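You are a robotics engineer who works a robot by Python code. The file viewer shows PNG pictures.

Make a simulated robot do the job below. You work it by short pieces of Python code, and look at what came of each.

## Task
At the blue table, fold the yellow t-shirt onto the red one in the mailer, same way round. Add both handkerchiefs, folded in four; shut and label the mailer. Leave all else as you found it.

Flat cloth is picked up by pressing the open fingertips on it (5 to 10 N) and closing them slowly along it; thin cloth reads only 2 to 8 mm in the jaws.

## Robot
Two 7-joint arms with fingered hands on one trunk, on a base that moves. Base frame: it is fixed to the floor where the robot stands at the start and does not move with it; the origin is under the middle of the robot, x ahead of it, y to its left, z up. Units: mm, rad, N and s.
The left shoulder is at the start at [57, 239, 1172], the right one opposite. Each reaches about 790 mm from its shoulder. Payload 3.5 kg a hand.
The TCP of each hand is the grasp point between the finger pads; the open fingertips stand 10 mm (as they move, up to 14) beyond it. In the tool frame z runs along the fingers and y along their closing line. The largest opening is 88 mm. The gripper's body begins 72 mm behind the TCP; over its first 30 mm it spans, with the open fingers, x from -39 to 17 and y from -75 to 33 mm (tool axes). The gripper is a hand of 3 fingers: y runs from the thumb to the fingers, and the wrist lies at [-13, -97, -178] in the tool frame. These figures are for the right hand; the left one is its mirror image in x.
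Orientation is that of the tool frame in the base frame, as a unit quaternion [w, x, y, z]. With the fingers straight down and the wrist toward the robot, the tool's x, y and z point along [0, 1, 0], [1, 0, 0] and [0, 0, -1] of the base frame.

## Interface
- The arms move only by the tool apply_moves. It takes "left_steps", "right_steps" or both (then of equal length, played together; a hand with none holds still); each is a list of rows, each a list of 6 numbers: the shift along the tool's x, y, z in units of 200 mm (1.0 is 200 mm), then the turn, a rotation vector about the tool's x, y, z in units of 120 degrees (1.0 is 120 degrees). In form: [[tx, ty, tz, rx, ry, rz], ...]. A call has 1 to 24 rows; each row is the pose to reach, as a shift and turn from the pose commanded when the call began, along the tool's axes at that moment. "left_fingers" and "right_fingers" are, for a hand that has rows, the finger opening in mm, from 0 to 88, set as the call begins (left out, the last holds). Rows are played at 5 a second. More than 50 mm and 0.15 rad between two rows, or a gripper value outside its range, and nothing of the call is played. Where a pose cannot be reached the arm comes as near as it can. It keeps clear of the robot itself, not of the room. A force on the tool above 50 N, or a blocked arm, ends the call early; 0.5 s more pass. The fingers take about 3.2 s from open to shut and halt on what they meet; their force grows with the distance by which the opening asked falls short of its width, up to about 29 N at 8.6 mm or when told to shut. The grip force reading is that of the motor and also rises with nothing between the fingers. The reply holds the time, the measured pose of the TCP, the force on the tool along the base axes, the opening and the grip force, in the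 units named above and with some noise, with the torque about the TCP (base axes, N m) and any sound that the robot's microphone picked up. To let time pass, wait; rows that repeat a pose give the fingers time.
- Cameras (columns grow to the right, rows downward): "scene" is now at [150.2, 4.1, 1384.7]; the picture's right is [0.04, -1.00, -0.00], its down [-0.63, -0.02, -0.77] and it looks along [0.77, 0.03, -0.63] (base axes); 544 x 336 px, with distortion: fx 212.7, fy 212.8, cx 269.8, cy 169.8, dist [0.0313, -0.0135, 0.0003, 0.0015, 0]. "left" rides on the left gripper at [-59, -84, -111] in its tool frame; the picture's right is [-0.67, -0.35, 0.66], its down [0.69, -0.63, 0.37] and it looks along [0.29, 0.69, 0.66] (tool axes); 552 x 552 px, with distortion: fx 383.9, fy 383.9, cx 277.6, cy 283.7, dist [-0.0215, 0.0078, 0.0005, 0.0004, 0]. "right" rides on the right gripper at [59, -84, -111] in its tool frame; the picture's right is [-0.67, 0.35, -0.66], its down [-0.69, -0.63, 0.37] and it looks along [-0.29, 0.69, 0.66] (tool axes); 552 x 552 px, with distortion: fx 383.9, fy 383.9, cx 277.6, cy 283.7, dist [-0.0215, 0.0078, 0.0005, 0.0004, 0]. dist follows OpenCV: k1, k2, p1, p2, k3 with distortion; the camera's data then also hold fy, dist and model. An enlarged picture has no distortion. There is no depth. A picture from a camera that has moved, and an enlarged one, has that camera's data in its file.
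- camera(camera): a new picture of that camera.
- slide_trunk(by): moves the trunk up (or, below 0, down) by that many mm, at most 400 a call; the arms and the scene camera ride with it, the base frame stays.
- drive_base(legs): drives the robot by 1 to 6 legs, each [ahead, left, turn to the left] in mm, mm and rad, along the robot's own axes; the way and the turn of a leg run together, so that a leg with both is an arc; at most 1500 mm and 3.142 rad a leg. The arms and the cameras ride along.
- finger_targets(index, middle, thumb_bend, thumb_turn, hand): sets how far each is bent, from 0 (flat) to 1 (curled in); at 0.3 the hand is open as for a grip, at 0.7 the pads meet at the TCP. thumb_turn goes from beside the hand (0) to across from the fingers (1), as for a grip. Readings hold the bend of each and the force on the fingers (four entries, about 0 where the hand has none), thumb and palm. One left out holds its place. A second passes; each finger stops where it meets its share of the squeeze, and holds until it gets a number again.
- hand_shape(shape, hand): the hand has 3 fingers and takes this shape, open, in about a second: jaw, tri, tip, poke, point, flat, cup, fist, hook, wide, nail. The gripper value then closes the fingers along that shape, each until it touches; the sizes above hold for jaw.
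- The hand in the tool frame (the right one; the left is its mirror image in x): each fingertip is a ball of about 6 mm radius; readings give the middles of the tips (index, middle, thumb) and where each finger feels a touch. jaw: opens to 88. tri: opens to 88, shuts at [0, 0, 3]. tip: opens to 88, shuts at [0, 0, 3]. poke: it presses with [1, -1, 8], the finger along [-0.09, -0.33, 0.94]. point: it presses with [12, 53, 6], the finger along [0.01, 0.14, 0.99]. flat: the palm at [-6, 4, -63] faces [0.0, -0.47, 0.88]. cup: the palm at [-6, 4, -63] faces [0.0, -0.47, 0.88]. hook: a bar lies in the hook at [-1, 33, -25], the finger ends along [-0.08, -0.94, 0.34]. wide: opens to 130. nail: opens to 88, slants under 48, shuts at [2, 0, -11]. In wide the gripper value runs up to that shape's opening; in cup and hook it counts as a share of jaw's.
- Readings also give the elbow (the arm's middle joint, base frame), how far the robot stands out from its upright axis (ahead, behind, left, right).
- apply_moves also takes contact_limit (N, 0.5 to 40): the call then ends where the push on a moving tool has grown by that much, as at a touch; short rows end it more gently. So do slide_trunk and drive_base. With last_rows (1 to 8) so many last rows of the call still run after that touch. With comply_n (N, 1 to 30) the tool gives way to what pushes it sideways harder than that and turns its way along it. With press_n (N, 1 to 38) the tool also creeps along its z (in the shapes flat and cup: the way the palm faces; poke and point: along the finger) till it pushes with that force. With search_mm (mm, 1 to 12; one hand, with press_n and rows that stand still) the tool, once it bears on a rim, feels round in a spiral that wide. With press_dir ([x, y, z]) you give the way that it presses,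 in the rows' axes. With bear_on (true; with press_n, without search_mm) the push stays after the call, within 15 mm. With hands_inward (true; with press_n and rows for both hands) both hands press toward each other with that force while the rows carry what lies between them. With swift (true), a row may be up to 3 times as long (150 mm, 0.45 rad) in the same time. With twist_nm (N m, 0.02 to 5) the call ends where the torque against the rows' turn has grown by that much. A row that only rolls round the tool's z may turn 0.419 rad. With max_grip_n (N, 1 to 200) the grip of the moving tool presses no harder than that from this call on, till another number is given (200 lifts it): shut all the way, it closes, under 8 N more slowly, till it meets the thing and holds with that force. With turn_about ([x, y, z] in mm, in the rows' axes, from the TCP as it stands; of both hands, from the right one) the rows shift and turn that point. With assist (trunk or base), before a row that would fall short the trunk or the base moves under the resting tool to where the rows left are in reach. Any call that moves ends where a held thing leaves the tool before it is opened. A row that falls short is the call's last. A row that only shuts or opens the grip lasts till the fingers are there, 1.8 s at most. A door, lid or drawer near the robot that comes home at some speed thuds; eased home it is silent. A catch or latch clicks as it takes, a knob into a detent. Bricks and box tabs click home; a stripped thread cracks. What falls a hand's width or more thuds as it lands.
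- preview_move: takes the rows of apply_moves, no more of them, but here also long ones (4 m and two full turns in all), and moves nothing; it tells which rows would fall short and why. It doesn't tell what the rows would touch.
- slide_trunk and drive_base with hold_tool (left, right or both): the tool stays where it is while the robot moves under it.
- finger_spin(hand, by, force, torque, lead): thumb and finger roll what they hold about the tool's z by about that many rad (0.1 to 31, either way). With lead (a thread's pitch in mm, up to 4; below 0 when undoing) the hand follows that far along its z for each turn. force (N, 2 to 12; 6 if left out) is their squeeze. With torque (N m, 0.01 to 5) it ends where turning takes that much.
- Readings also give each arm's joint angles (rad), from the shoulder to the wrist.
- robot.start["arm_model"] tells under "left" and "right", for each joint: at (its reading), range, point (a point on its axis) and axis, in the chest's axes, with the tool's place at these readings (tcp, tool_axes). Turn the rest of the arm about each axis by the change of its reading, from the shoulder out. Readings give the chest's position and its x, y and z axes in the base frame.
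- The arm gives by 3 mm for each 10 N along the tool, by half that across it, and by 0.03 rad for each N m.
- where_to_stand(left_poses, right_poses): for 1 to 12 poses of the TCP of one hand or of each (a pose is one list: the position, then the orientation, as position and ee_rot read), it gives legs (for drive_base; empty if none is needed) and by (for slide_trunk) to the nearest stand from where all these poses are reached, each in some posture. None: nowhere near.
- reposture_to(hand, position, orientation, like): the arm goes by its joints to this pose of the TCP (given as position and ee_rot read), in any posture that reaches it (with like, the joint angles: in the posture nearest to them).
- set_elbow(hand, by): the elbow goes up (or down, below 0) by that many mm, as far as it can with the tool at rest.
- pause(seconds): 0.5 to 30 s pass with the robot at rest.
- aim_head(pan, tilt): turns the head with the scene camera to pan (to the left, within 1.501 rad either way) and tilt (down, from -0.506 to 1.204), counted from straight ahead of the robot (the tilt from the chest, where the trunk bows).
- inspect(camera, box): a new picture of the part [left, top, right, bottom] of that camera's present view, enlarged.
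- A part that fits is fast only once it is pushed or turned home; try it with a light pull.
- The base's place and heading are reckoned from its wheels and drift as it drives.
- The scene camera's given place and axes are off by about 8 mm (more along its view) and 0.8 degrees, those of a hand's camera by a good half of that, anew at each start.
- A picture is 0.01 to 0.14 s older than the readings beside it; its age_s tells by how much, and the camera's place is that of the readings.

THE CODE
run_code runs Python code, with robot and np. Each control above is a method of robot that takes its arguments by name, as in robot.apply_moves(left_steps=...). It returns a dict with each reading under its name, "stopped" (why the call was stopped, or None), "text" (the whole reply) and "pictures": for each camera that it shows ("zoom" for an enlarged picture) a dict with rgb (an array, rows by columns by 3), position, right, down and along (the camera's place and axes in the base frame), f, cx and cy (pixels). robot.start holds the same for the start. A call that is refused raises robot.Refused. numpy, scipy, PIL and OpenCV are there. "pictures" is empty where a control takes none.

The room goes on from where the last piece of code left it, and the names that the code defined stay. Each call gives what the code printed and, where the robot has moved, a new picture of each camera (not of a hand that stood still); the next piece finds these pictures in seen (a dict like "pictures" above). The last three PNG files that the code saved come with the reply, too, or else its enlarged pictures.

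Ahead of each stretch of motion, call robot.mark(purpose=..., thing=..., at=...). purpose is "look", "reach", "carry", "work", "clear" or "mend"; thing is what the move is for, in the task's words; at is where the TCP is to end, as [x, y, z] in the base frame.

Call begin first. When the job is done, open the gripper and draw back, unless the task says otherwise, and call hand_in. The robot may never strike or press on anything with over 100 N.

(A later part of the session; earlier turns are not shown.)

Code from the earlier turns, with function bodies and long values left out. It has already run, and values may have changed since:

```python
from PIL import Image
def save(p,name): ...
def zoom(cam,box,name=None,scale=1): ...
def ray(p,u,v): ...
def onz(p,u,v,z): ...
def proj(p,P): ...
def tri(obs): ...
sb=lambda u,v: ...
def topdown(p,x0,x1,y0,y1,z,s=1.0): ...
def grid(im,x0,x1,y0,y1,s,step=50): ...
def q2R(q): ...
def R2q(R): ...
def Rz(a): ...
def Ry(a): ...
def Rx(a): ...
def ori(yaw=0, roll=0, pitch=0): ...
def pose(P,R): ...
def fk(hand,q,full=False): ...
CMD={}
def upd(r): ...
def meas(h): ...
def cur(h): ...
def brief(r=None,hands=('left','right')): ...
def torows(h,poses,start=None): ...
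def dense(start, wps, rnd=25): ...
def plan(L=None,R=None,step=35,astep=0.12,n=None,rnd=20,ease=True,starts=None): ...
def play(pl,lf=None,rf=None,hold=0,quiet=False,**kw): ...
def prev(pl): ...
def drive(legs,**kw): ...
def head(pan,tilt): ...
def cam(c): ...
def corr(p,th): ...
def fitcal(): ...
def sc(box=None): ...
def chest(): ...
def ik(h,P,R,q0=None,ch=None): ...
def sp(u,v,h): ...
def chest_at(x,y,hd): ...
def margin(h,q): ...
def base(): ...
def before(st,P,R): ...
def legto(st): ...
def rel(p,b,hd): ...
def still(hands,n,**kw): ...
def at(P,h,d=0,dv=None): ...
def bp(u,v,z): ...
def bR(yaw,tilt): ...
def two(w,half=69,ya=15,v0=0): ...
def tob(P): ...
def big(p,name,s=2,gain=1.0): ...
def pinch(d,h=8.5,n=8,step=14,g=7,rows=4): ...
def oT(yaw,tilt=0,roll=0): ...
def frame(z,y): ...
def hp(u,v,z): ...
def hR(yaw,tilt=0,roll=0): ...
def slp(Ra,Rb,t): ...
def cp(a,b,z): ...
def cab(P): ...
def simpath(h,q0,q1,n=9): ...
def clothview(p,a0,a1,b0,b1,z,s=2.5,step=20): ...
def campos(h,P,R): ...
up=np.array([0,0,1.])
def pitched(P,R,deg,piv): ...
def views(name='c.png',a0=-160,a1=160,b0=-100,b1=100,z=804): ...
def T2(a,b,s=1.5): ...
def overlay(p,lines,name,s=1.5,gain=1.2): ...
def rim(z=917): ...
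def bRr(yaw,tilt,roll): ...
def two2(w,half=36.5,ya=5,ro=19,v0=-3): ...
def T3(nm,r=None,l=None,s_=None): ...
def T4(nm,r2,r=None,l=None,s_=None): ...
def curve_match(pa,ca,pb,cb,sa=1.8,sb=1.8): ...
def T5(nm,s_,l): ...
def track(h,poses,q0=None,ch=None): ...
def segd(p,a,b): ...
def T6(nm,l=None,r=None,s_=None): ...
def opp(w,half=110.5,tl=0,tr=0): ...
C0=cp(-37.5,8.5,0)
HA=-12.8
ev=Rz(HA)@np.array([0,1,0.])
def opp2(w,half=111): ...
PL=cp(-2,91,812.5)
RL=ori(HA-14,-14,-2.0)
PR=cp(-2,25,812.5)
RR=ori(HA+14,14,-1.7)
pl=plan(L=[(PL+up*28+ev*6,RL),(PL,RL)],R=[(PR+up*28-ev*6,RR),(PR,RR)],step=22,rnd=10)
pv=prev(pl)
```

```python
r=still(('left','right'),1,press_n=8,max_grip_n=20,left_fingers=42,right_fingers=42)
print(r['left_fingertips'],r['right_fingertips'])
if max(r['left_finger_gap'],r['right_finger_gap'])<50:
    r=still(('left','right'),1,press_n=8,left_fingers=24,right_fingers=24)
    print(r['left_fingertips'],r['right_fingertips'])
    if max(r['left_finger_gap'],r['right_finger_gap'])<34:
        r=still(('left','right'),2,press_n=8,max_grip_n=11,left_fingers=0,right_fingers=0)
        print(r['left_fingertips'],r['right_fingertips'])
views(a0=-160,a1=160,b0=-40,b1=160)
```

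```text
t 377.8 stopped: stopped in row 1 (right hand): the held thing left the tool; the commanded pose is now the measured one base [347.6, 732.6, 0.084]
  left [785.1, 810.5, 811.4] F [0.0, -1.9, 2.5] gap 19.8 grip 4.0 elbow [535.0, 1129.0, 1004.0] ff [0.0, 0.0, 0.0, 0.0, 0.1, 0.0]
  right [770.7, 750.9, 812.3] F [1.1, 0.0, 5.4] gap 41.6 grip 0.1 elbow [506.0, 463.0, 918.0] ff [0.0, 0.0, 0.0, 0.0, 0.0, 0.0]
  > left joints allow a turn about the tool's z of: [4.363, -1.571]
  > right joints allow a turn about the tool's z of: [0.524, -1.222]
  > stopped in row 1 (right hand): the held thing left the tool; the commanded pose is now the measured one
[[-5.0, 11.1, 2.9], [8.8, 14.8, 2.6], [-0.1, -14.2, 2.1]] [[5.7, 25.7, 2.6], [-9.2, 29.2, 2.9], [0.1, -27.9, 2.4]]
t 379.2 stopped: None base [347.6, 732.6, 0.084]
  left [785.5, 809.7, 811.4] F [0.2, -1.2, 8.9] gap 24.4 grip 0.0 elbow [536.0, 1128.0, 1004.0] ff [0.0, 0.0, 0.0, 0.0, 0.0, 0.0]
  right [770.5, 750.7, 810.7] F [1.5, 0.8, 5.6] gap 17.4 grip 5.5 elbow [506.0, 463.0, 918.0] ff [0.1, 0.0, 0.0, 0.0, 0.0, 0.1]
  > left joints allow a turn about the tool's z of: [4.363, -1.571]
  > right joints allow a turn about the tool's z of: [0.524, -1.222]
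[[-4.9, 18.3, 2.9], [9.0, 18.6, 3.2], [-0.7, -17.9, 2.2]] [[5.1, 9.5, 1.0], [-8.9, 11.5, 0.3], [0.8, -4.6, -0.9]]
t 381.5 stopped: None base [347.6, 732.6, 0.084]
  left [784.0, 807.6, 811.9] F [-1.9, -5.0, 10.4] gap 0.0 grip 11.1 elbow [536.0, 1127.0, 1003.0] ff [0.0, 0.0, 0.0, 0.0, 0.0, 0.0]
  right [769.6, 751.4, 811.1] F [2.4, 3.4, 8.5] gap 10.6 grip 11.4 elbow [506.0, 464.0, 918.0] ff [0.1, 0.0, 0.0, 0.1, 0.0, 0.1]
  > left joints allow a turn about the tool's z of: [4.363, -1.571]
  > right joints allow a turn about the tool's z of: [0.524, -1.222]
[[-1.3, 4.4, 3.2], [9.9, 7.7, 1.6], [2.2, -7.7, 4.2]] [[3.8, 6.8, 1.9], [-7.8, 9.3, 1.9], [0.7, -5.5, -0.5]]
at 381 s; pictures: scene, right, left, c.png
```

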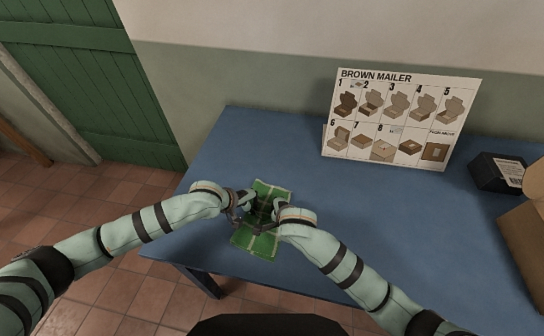

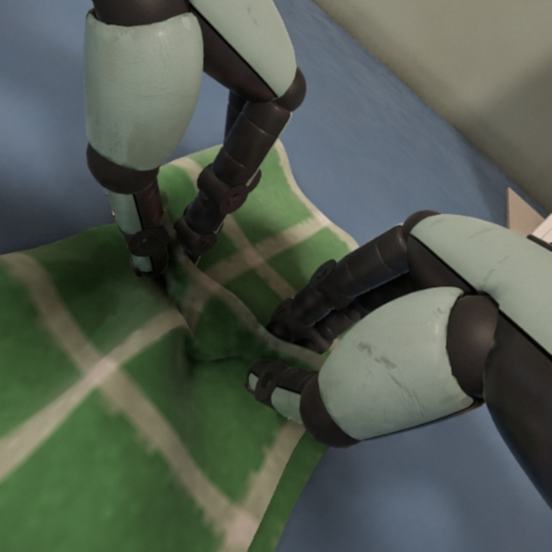

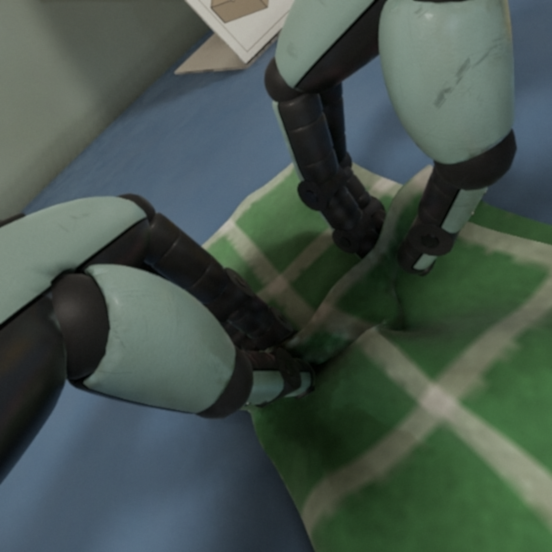

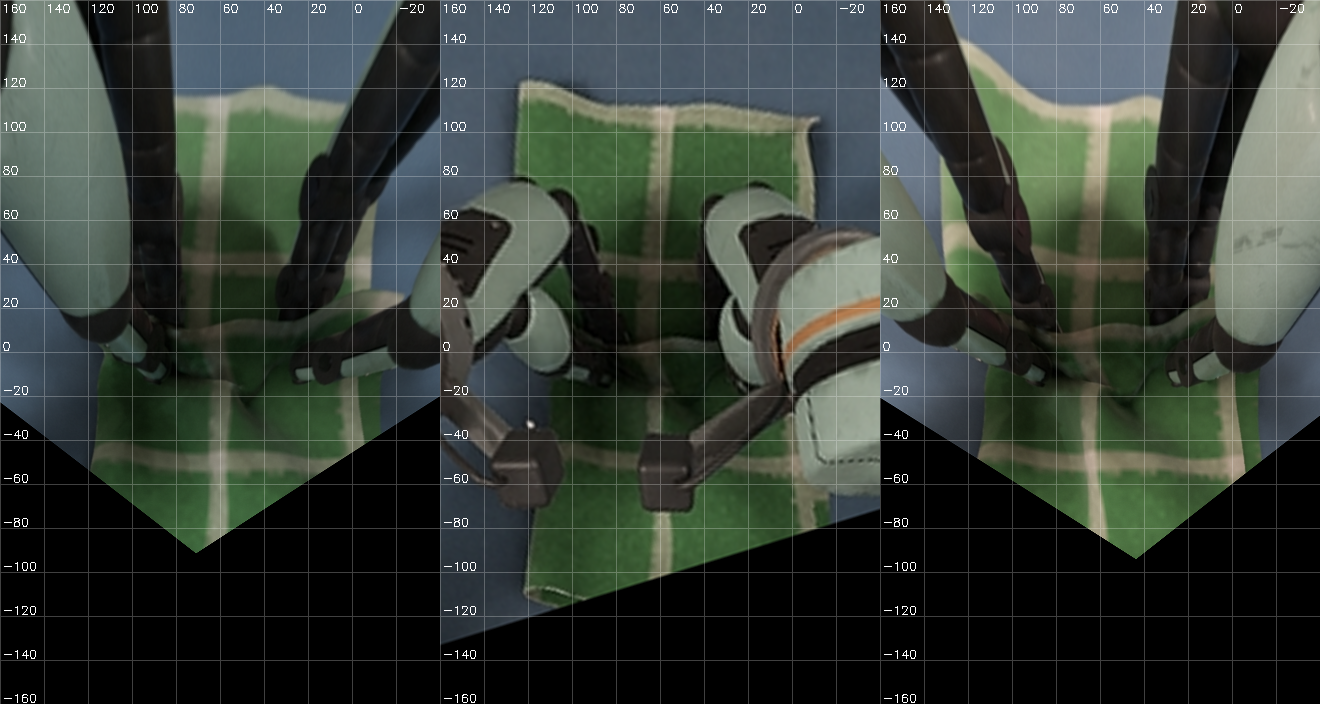

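```python
print(cab(meas('left')[0]),cab(meas('right')[0]))
PL=cp(-2,87.5,1010); RL=ori(HA-9,-18)
PR=cp(-2,26.5,1010); RR=ori(HA+9,18)
pl=plan(L=[(PL,RL)],R=[(PR,RR)],step=20)
print([round(np.linalg.norm(campos('left',*a)-campos('right',*b))) for a,b in zip(pl['left'],pl['right'])])
pv=prev(pl)
if 'every row' in pv['text']:
    robot.mark(purpose='work',thing='green handkerchief',at=[float(x) for x in PR])
    r=play(pl)
    print(r['left_fingertips'],r['right_fingertips'])
    big(sc([205,110,325,230]),'a.png',1.5,1.4)
```

```text
(-2.0, 86.3) (-3.6, 28.3)
[42, 42, 42, 42, 42, 43, 43, 43, 44, 44, 44, 44]
preview: every row is in reach
left fingertips at the last pose, as now bent (base frame): [[789.0, 805.0, 1002.0], [796.0, 814.0, 1001.0], [779.0, 813.0, 1002.0]]
right fingertips at the last pose, as now bent (base frame): [[780.0, 753.0, 1006.0], [781.0, 741.0, 1002.0], [768.0, 750.0, 1007.0]]
t 384.3 stopped: None base [347.6, 732.6, 0.084]
  left [785.3, 810.4, 1005.4] F [-0.1, -3.1, 0.0] gap 0.0 grip 10.6 elbow [591.0, 1156.0, 1101.0] ff [0.0, 0.0, 0.0, 0.0, 0.0, 0.0]
  right [772.9, 750.0, 1007.2] F [0.3, 2.7, 0.3] gap 7.7 grip 10.8 elbow [610.0, 491.0, 974.0] ff [0.0, 0.0, 0.0, 0.1, 0.0, 0.0]
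  > left joints allow a turn about the tool's z of: [2.094, -1.222]
  > right joints allow a turn about the tool's z of: [0.175, -5.76]
[[-1.3, 4.4, 3.2], [8.9, 6.3, 2.6], [3.8, -5.8, 2.0]] [[3.8, 6.8, 1.9], [-8.5, 7.2, 2.2], [-0.4, -5.3, 0.4]]
at 384 s; pictures: scene, right, left, a.png
```

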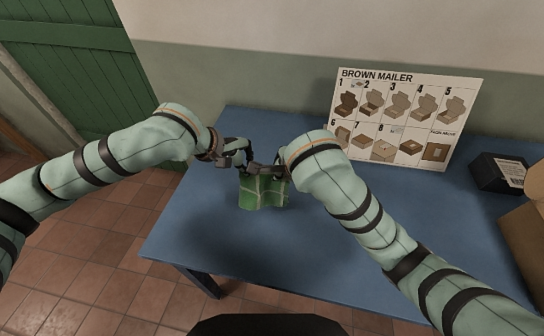

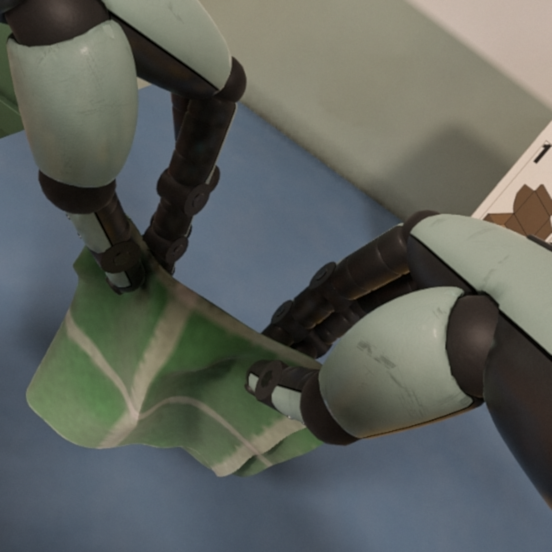

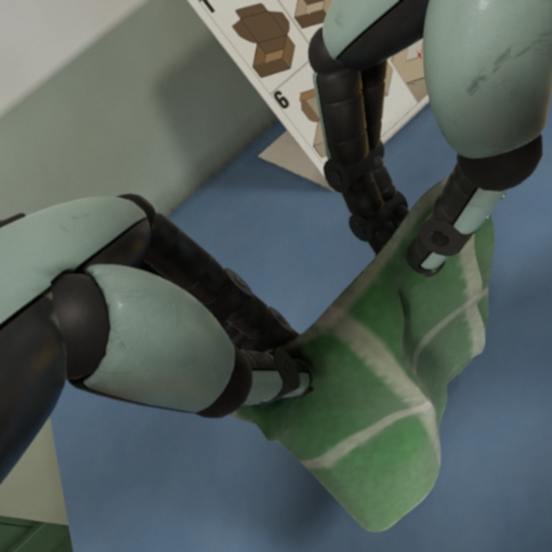

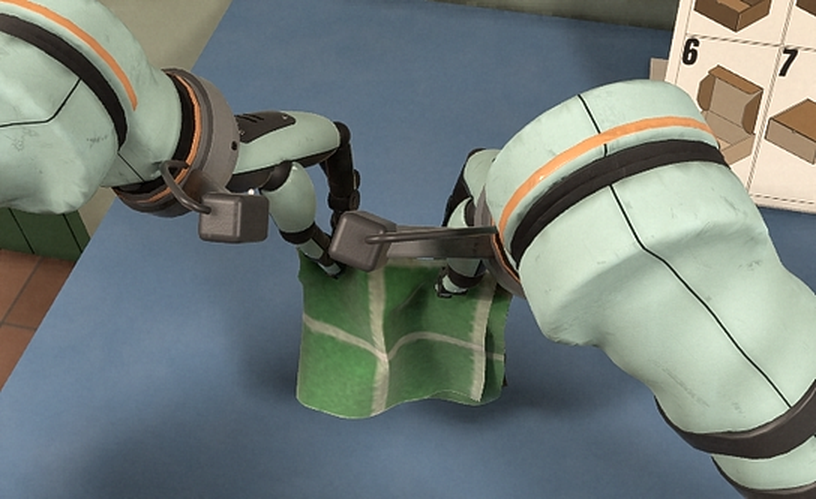

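```python
robot.mark(purpose='carry',thing='green handkerchief',at=[float(x) for x in bp(-38,-36,895)])
r=upd(robot.slide_trunk(by=90)); CMD.clear()
mid=np.array([262,380,0.]); end=np.array([272,0,0.])
l1=legto((mid[0],mid[1],-0.095))[0]
d=Rz(np.degrees(0.095))@(end-mid); l2=[float(d[0]),float(d[1]),0.0]
print(l1,l2)
r=drive([l1,l2])
r=head(-0.03,0.85)
ps=sc([170,80,370,280])
overlay(ps,[rim()],'a.png',2)
Image.fromarray(np.hstack([overlay(cam('left'),[rim()],None,1.2),overlay(cam('right'),[rim()],None,1.2)])).save('b.png')
print(tob(meas('left')[0]),tob(meas('right')[0]))
```

```text
[-83.6710762356527, -353.53671180822363, -0.179] [46.000633008684225, -377.3379675606476, 0.0]
t 391.0 stopped: None base [278.9, 34.4, -0.084]
  left [728.5, 38.8, 1095.5] F [-0.8, -2.3, 1.2] gap 0.0 grip 10.8 elbow [589.0, 419.0, 1237.0] ff [0.0, 0.1, 0.0, 0.1, 0.0, 0.0]
  right [705.5, -18.2, 1096.7] F [0.4, 3.7, 2.5] gap 7.7 grip 10.8 elbow [490.0, -253.0, 1079.0] ff [0.0, 0.1, 0.0, 0.0, 0.0, 0.0]
[  31.61   54.81 1095.5 ] [  14.28   -4.1  1096.8 ]
at 392 s; pictures: scene, right, left, a.png, b.png
```

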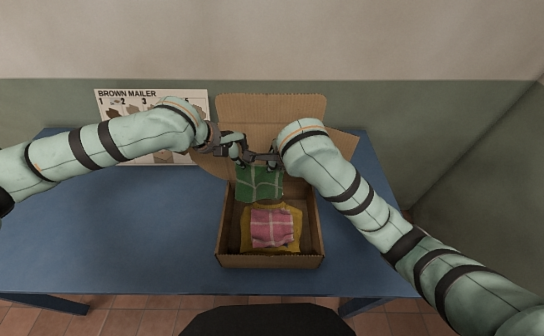

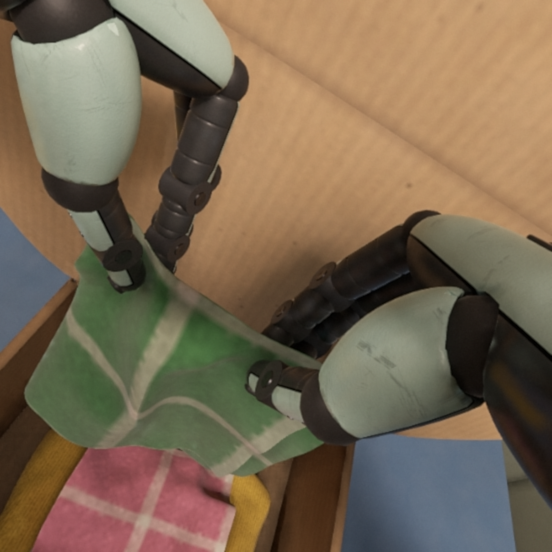

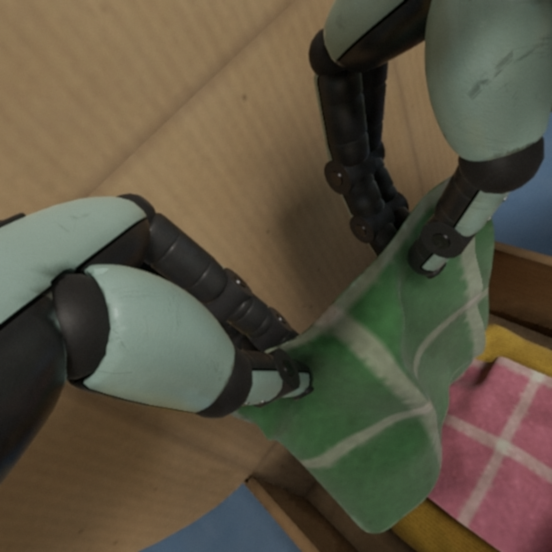

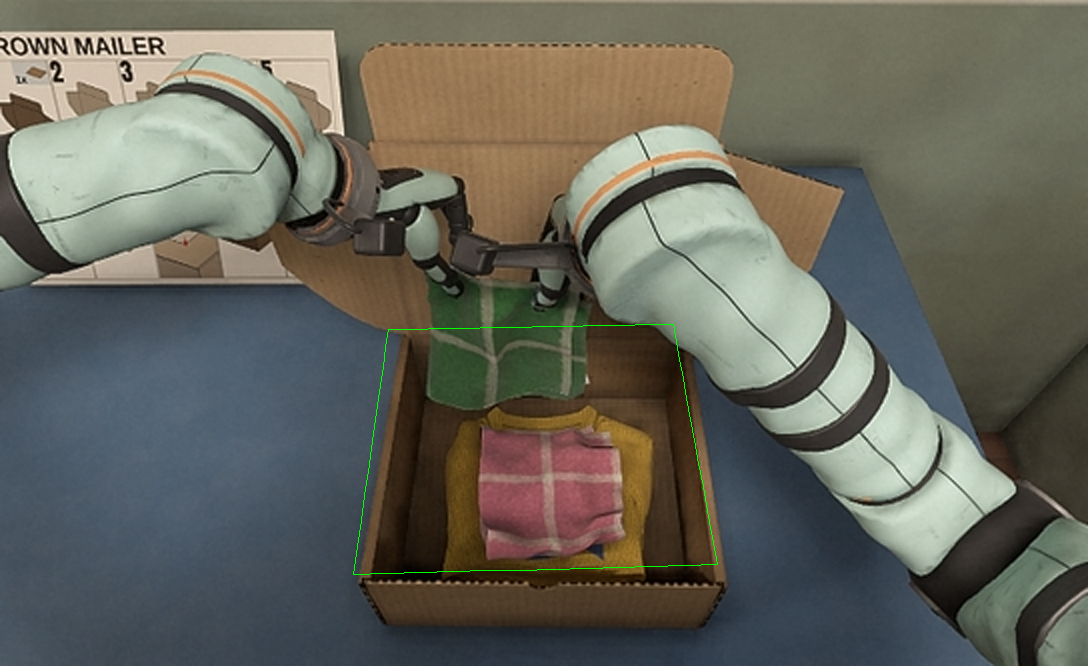

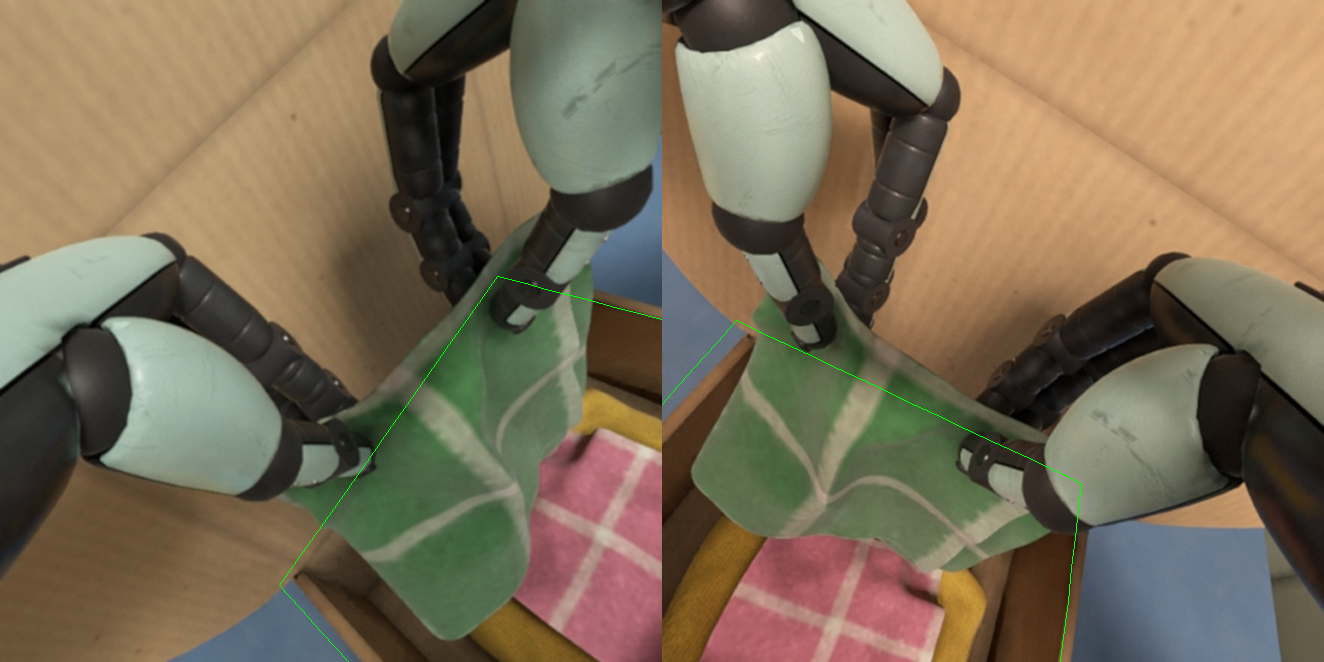

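```python
FL=onz(ps,360/2,580/2,917); FR=onz(ps,726/2,581/2,917); BL=onz(ps,399/2,335/2,917)
print(tob(FL),tob(FR),tob(BL),np.degrees(np.arctan2(-(FL-FR)[0],(FL-FR)[1])))
o=tri([(seen['left'],246,481),(seen['right'],74,279)]); print('back-left by hand cams',tob(o[0]),o[1])
for p,u,v in [(seen['right'],355,443),(seen['right'],341,551),(seen['left'],495,241),(seen['left'],551,257),(seen['left'],310,551)]: print(tob(onz(p,u,v,917)))
o=tri([(seen['left'],504,447),(seen['right'],144,521)]); print('pink cross',tob(o[0]),o[1])
```

```text
[-127.24  138.86  917.  ] [-135.84 -149.72  917.  ] [115.03 132.97 917.  ] -7.408188823306734
back-left by hand cams [129.27 138.53 894.97] [0.7, 0.7]
[  86.13 -155.14  917.  ]
[   0.1  -152.47  917.  ]
[  49.89 -155.7   917.  ]
[   5.35 -153.56  917.  ]
[ 44.05 135.32 917.  ]
pink cross [-19.81  -9.2  864.87] [1.1, 1.1]
at 392 s; pictures: none, as the robot has not moved
```

```python
BO=bp(-9,-9,0); BA=-7.3
kw=dict(half=31,ya=7,ro=19,v0=-3)
pl1=plan(step=20,**two2([(72,1015,25)],**kw))
pl2=plan(step=13,rnd=15,starts={h:pl1[h][-1] for h in pl1},**two2([(71,984,24),(44,942,20),(4,910,13),(-40,893,7)],**kw))
print([round(np.linalg.norm(campos('left',*a)-campos('right',*b))) for a,b in zip(pl1['left']+pl2['left'],pl1['right']+pl2['right'])])
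pl={h:pl1[h]+[pl1[h][-1]]+pl2[h] for h in pl1}
pv=prev(pl)
if 'every row' in pv['text']:
    robot.mark(purpose='carry',thing='green handkerchief',at=[float(x) for x in bp(-40,-34,893)])
    r=play(pl)
    big(sc([200,140,350,290]),'a.png',1.6,1.3)
```

```text
[44, 44, 44, 44, 44, 44, 43, 43, 43, 43, 43, 43, 43, 43, 43, 43, 43, 43, 43, 43, 43, 43]
preview: every row is in reach
left fingertips at the last pose, as now bent (base frame): [[650.0, 8.0, 890.0], [655.0, 19.0, 889.0], [640.0, 16.0, 888.0]]
right fingertips at the last pose, as now bent (base frame): [[645.0, -45.0, 893.0], [646.0, -57.0, 889.0], [633.0, -49.0, 891.0]]
t 397.0 stopped: None base [278.9, 34.5, -0.084]
  left [645.2, 12.8, 893.0] F [-0.6, -2.0, 1.6] gap 0.0 grip 10.9 elbow [483.0, 387.0, 1064.0] ff [0.0, 0.1, 0.0, 0.0, 0.1, 0.0]
  right [637.2, -48.3, 893.0] F [1.9, 2.2, 2.0] gap 7.7 grip 11.2 elbow [368.0, -359.0, 1050.0] ff [0.1, 0.1, 0.0, 0.0, 0.0, 0.0]
  > left joints allow a turn about the tool's z of: [4.538, -1.047]
  > right joints allow a turn about the tool's z of: [1.047, -4.538]
at 397 s; pictures: scene, right, left, a.png
```

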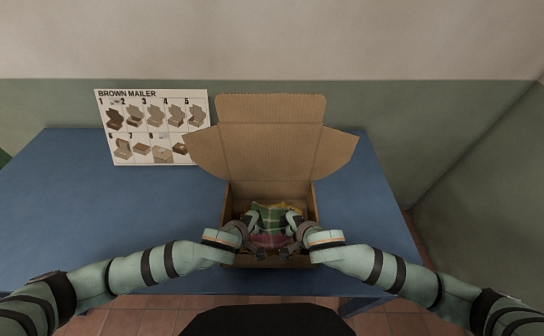

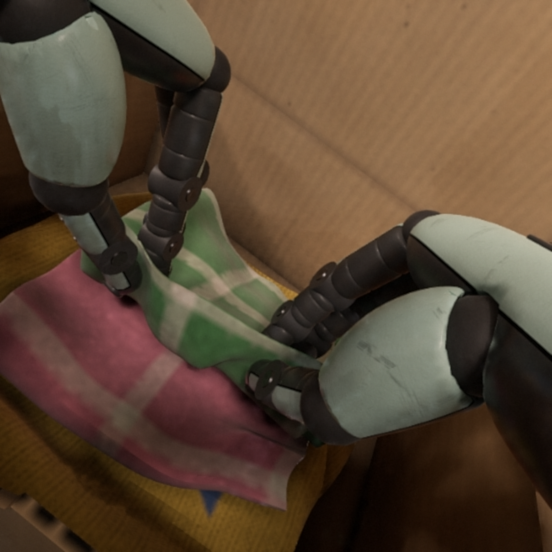

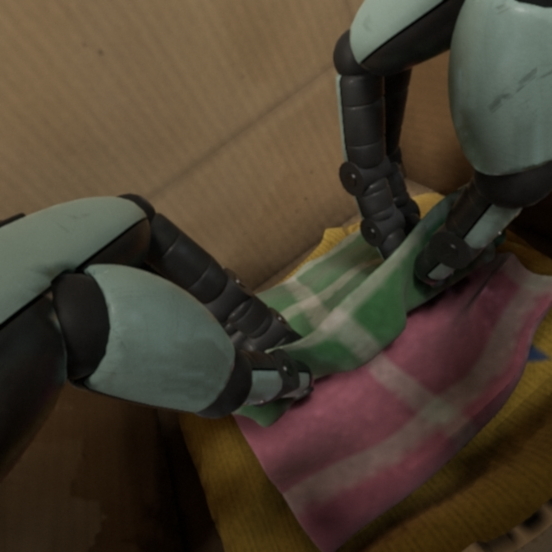

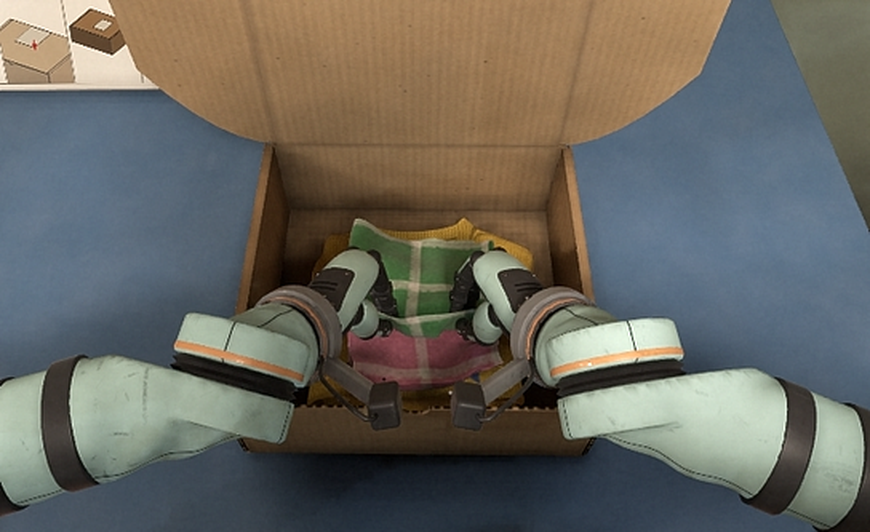

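```python
robot.mark(purpose='clear',thing='green handkerchief',at=[float(x) for x in bp(-70,-100,1020)])
a=two2([(-44,895,6),(-64,900,3),(-68,935,4)],**kw)
b=two2([(-70,1020,5)],v0=-3,half=100,ya=10,ro=5)
pl=plan(step=16,rnd=10,L=a['L']+b['L'],R=a['R']+b['R'])
pl={h:[cur(h)]*2+o for h,o in pl.items()}
pv=prev(pl)
if 'every row' in pv['text']:
    r=play(pl,lf=30,rf=30)
    big(sc([200,160,350,290]),'a.png',1.6,1.4)
    zl=zoom('left',[310,170,552,450]); zr=zoom('right',[0,170,250,450])
    Image.fromarray(np.hstack([np.clip(zl['rgb']*1.6,0,255).astype(np.uint8),np.clip(zr['rgb']*1.3,0,255).astype(np.uint8)])).save('b.png')
```

```text
preview: every row is in reach
left fingertips at the last pose, as now bent (base frame): [[629.0, 81.0, 1016.0], [634.0, 91.0, 1018.0], [620.0, 89.0, 1016.0]]
right fingertips at the last pose, as now bent (base frame): [[606.0, -109.0, 1019.0], [608.0, -122.0, 1018.0], [594.0, -114.0, 1018.0]]
t 401.3 stopped: None base [278.9, 34.5, -0.084]
  left [624.0, 85.6, 1020.3] F [-0.7, -2.4, -1.0] gap 29.0 grip 0.1 elbow [511.0, 419.0, 1107.0] ff [0.0, 0.1, 0.0, 0.0, 0.0, 0.0]
  right [599.2, -113.4, 1020.2] F [-0.2, 1.0, 1.3] gap 29.0 grip 0.0 elbow [385.0, -389.0, 1080.0] ff [0.0, 0.0, 0.0, 0.0, 0.0, 0.1]
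  > left joints allow a turn about the tool's z of: [5.585, -0.524]
  > right joints allow a turn about the tool's z of: [0.873, -5.585]
at 401 s; pictures: scene, right, left, a.png, b.png
```

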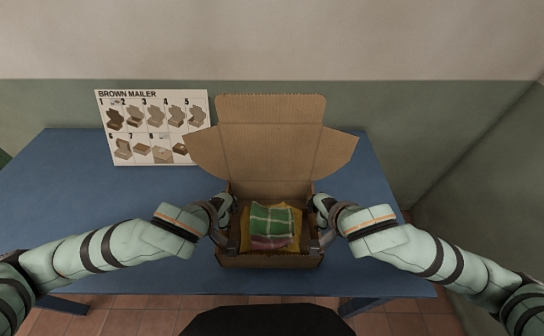

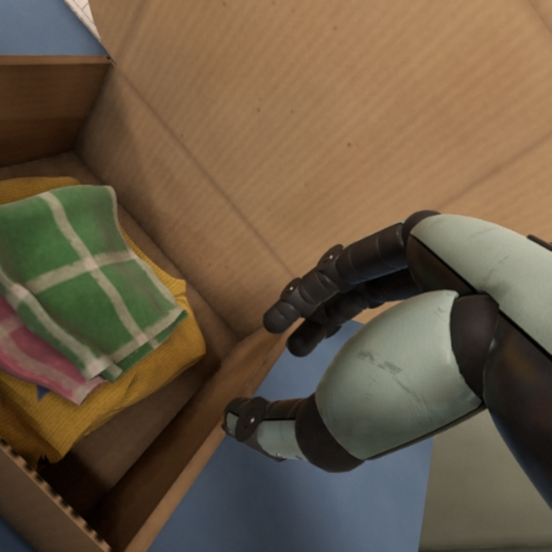

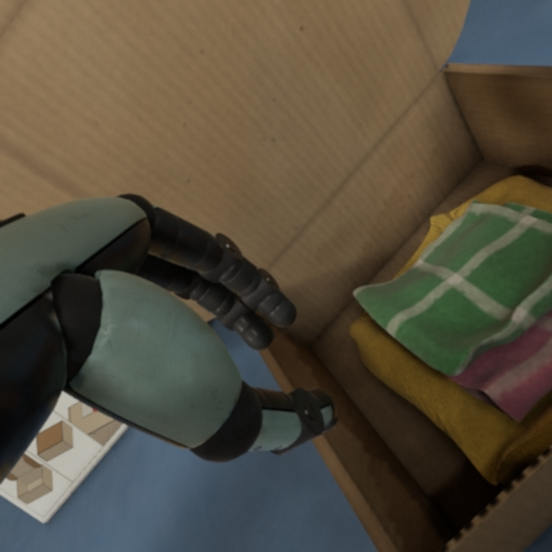

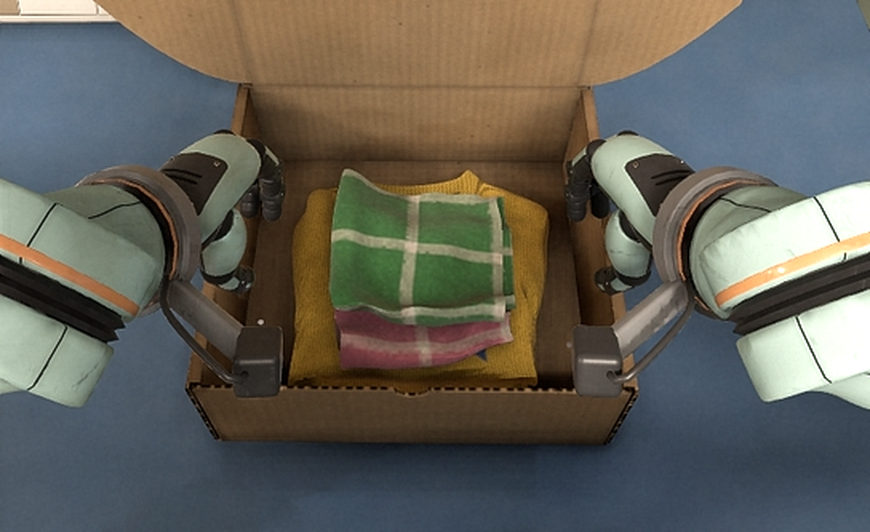

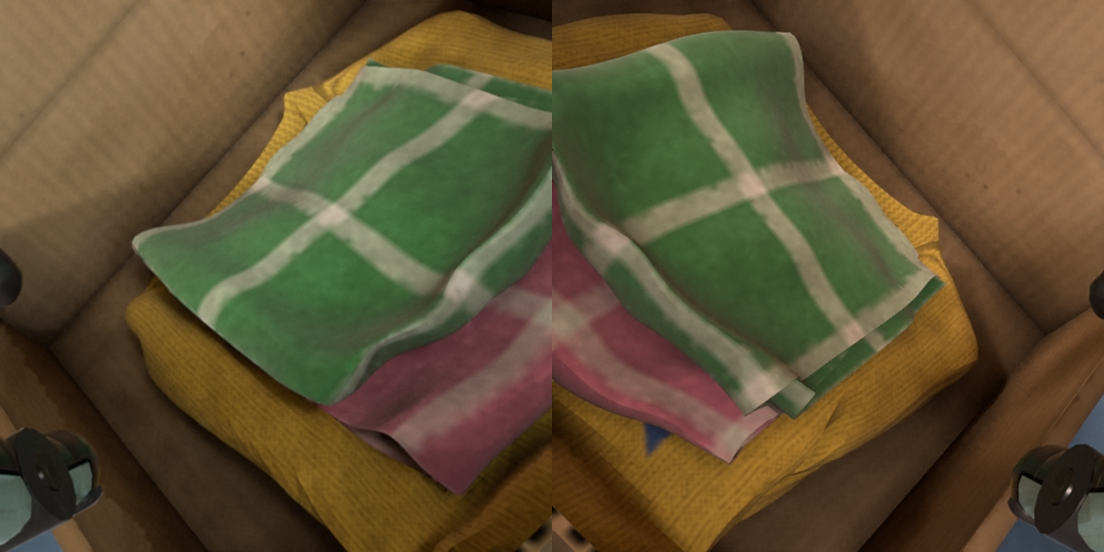

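```python
for nm,a,b in [('cross',(328,215),(751-552,185)),('fold cross',(458,287),(608-552,240)),('back left',(135,244),(793-552,36)),('back mid',(258,183),(838-552,165)),('right mid',(480,95),(853-552,335)),('pink fold cross',(545,318),(566-552,322))]:
    o=tri([(zl,*a),(zr,*b)]); print(nm,tob(o[0]),o[1])
g6=sc([170,85,372,210]); big(g6,'a.png',2,1.3)
s0=sc(); 
```

```text
cross [ -0.17   2.83 870.87] [0.5, 0.5]
fold cross [-59.64   4.79 884.89] [0.9, 0.9]
back left [ 77.94  58.38 856.5 ] [2.1, 2.1]
back mid [ 58.76  -0.26 842.28] [1.5, 1.5]
right mid [ -8.57 -64.99 864.99] [0.5, 0.5]
pink fold cross [-75.96  -5.34 864.23] [0.5, 0.5]
at 401 s; pictures: a.png
```

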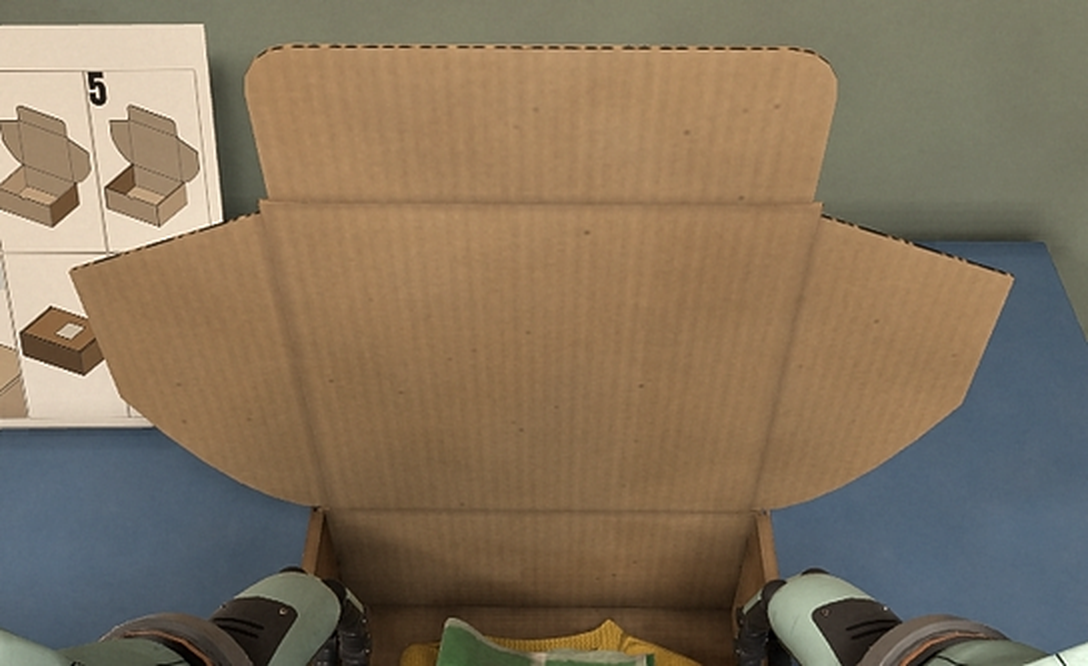

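```python
big(sc([105,132,160,166]),'a.png',2,1.2)
big(sc([145,130,200,164]),'b.png',2,1.2)
big(sc([95,88,210,160]),'c.png',2,1.2)
```

```text
at 401 s; pictures: a.png, b.png, c.png
```

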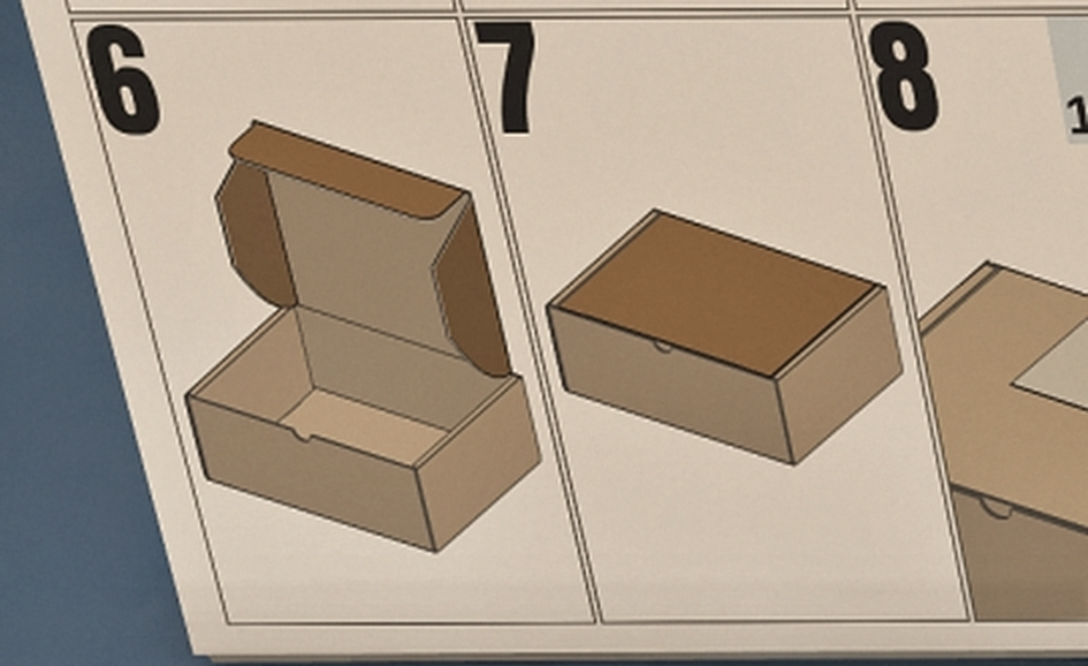

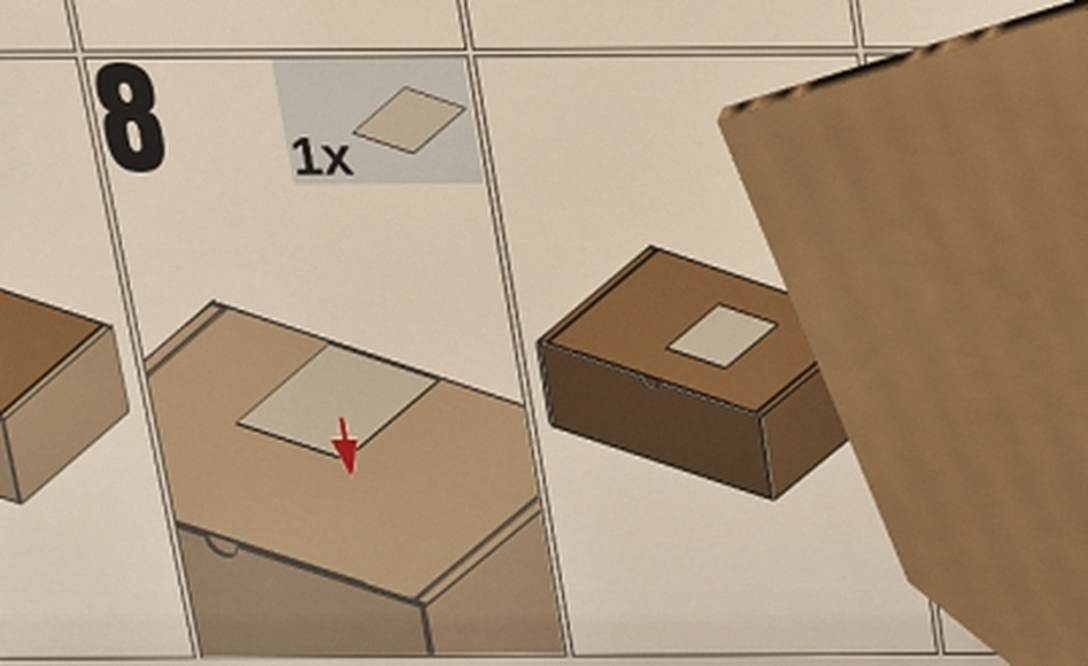

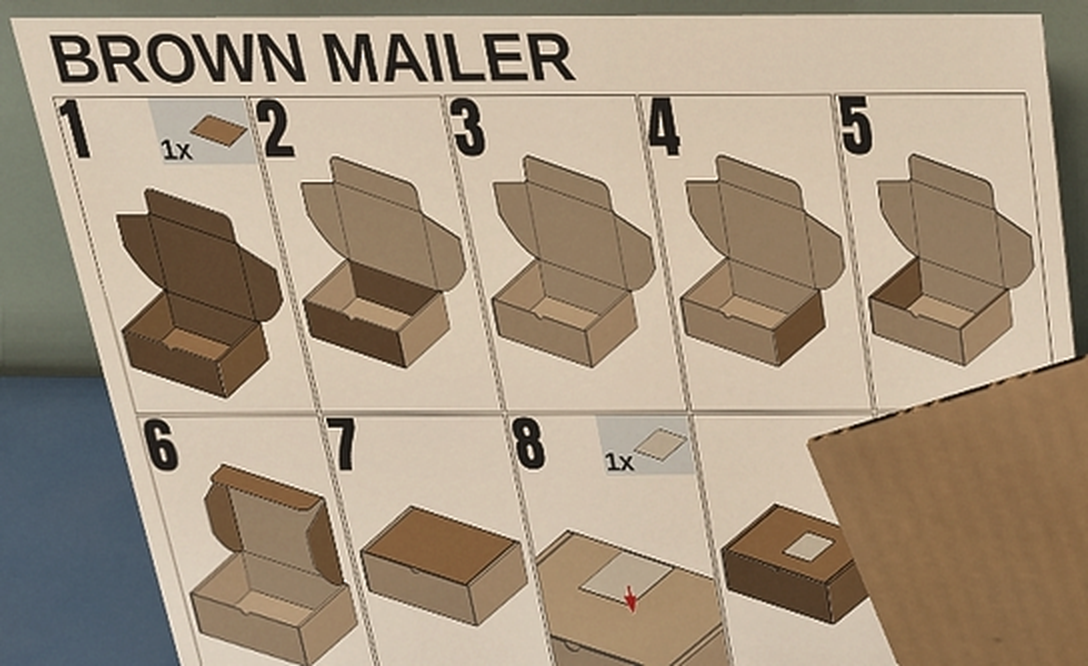

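```python
pl_=cam('left'); pr=cam('right')
def LP(s,v,alpha,uh=121,zh=917):
    a=np.radians(alpha); return bp(uh-s*np.cos(a),v,zh+s*np.sin(a))
def lidlines(alpha=90,uh=121,zh=917,vc=134):
    return [[LP(0,vc,alpha,uh,zh),LP(243,vc,alpha,uh,zh),LP(243,-vc,alpha,uh,zh),LP(0,-vc,alpha,uh,zh),LP(0,vc,alpha,uh,zh)]]
def onplane(p,u,v,P0,n):
    o,d=p['position'],ray(p,u,v)
    if isinstance(d,tuple): o,d=d
    o=np.array(o); return o+d*((P0-o)@n)/(d@n)
n=Rz(BA)@np.array([1,0,0.])
for nm,(u,v) in dict(hl=(325,510),hr=(757,510),tl=(260,203),tr=(822,205),cl=(262,215),cr=(820,217),tipl=(71,270),tipr=(1013,278),ml=(122,398),mr=(964,402),top=(540,45),flapl=(245,85),flapr=(836,85)).items():
    print(nm,tob(onplane(g6,u/2,v/2,bp(121,0,917),n)))
Image.fromarray(np.hstack([overlay(pl_,[rim()]+lidlines(),None,1.4,1.4),overlay(pr,[rim()]+lidlines(),None,1.4,1.1)])).save('a.png')
overlay(sc([160,80,380,290]),[rim()]+lidlines(),'b.png',2.2)
```

```text
hl [121.   134.61 914.06]
hr [ 121.   -140.17  914.67]
tl [ 121.    131.56 1154.52]
tr [ 121.   -135.26 1153.99]
cl [ 121.    131.91 1147.44]
cr [ 121.   -135.68 1146.89]
tipl [ 121.    234.1  1112.84]
tipr [ 121.   -240.7  1108.69]
ml [ 121.    234.68 1018.44]
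mr [ 121.   -242.62 1016.2 ]
top [ 121.     -0.95 1236.47]
flapl [ 121.    126.45 1217.33]
flapr [ 121.   -128.95 1217.96]
at 401 s; pictures: a.png, b.png
```

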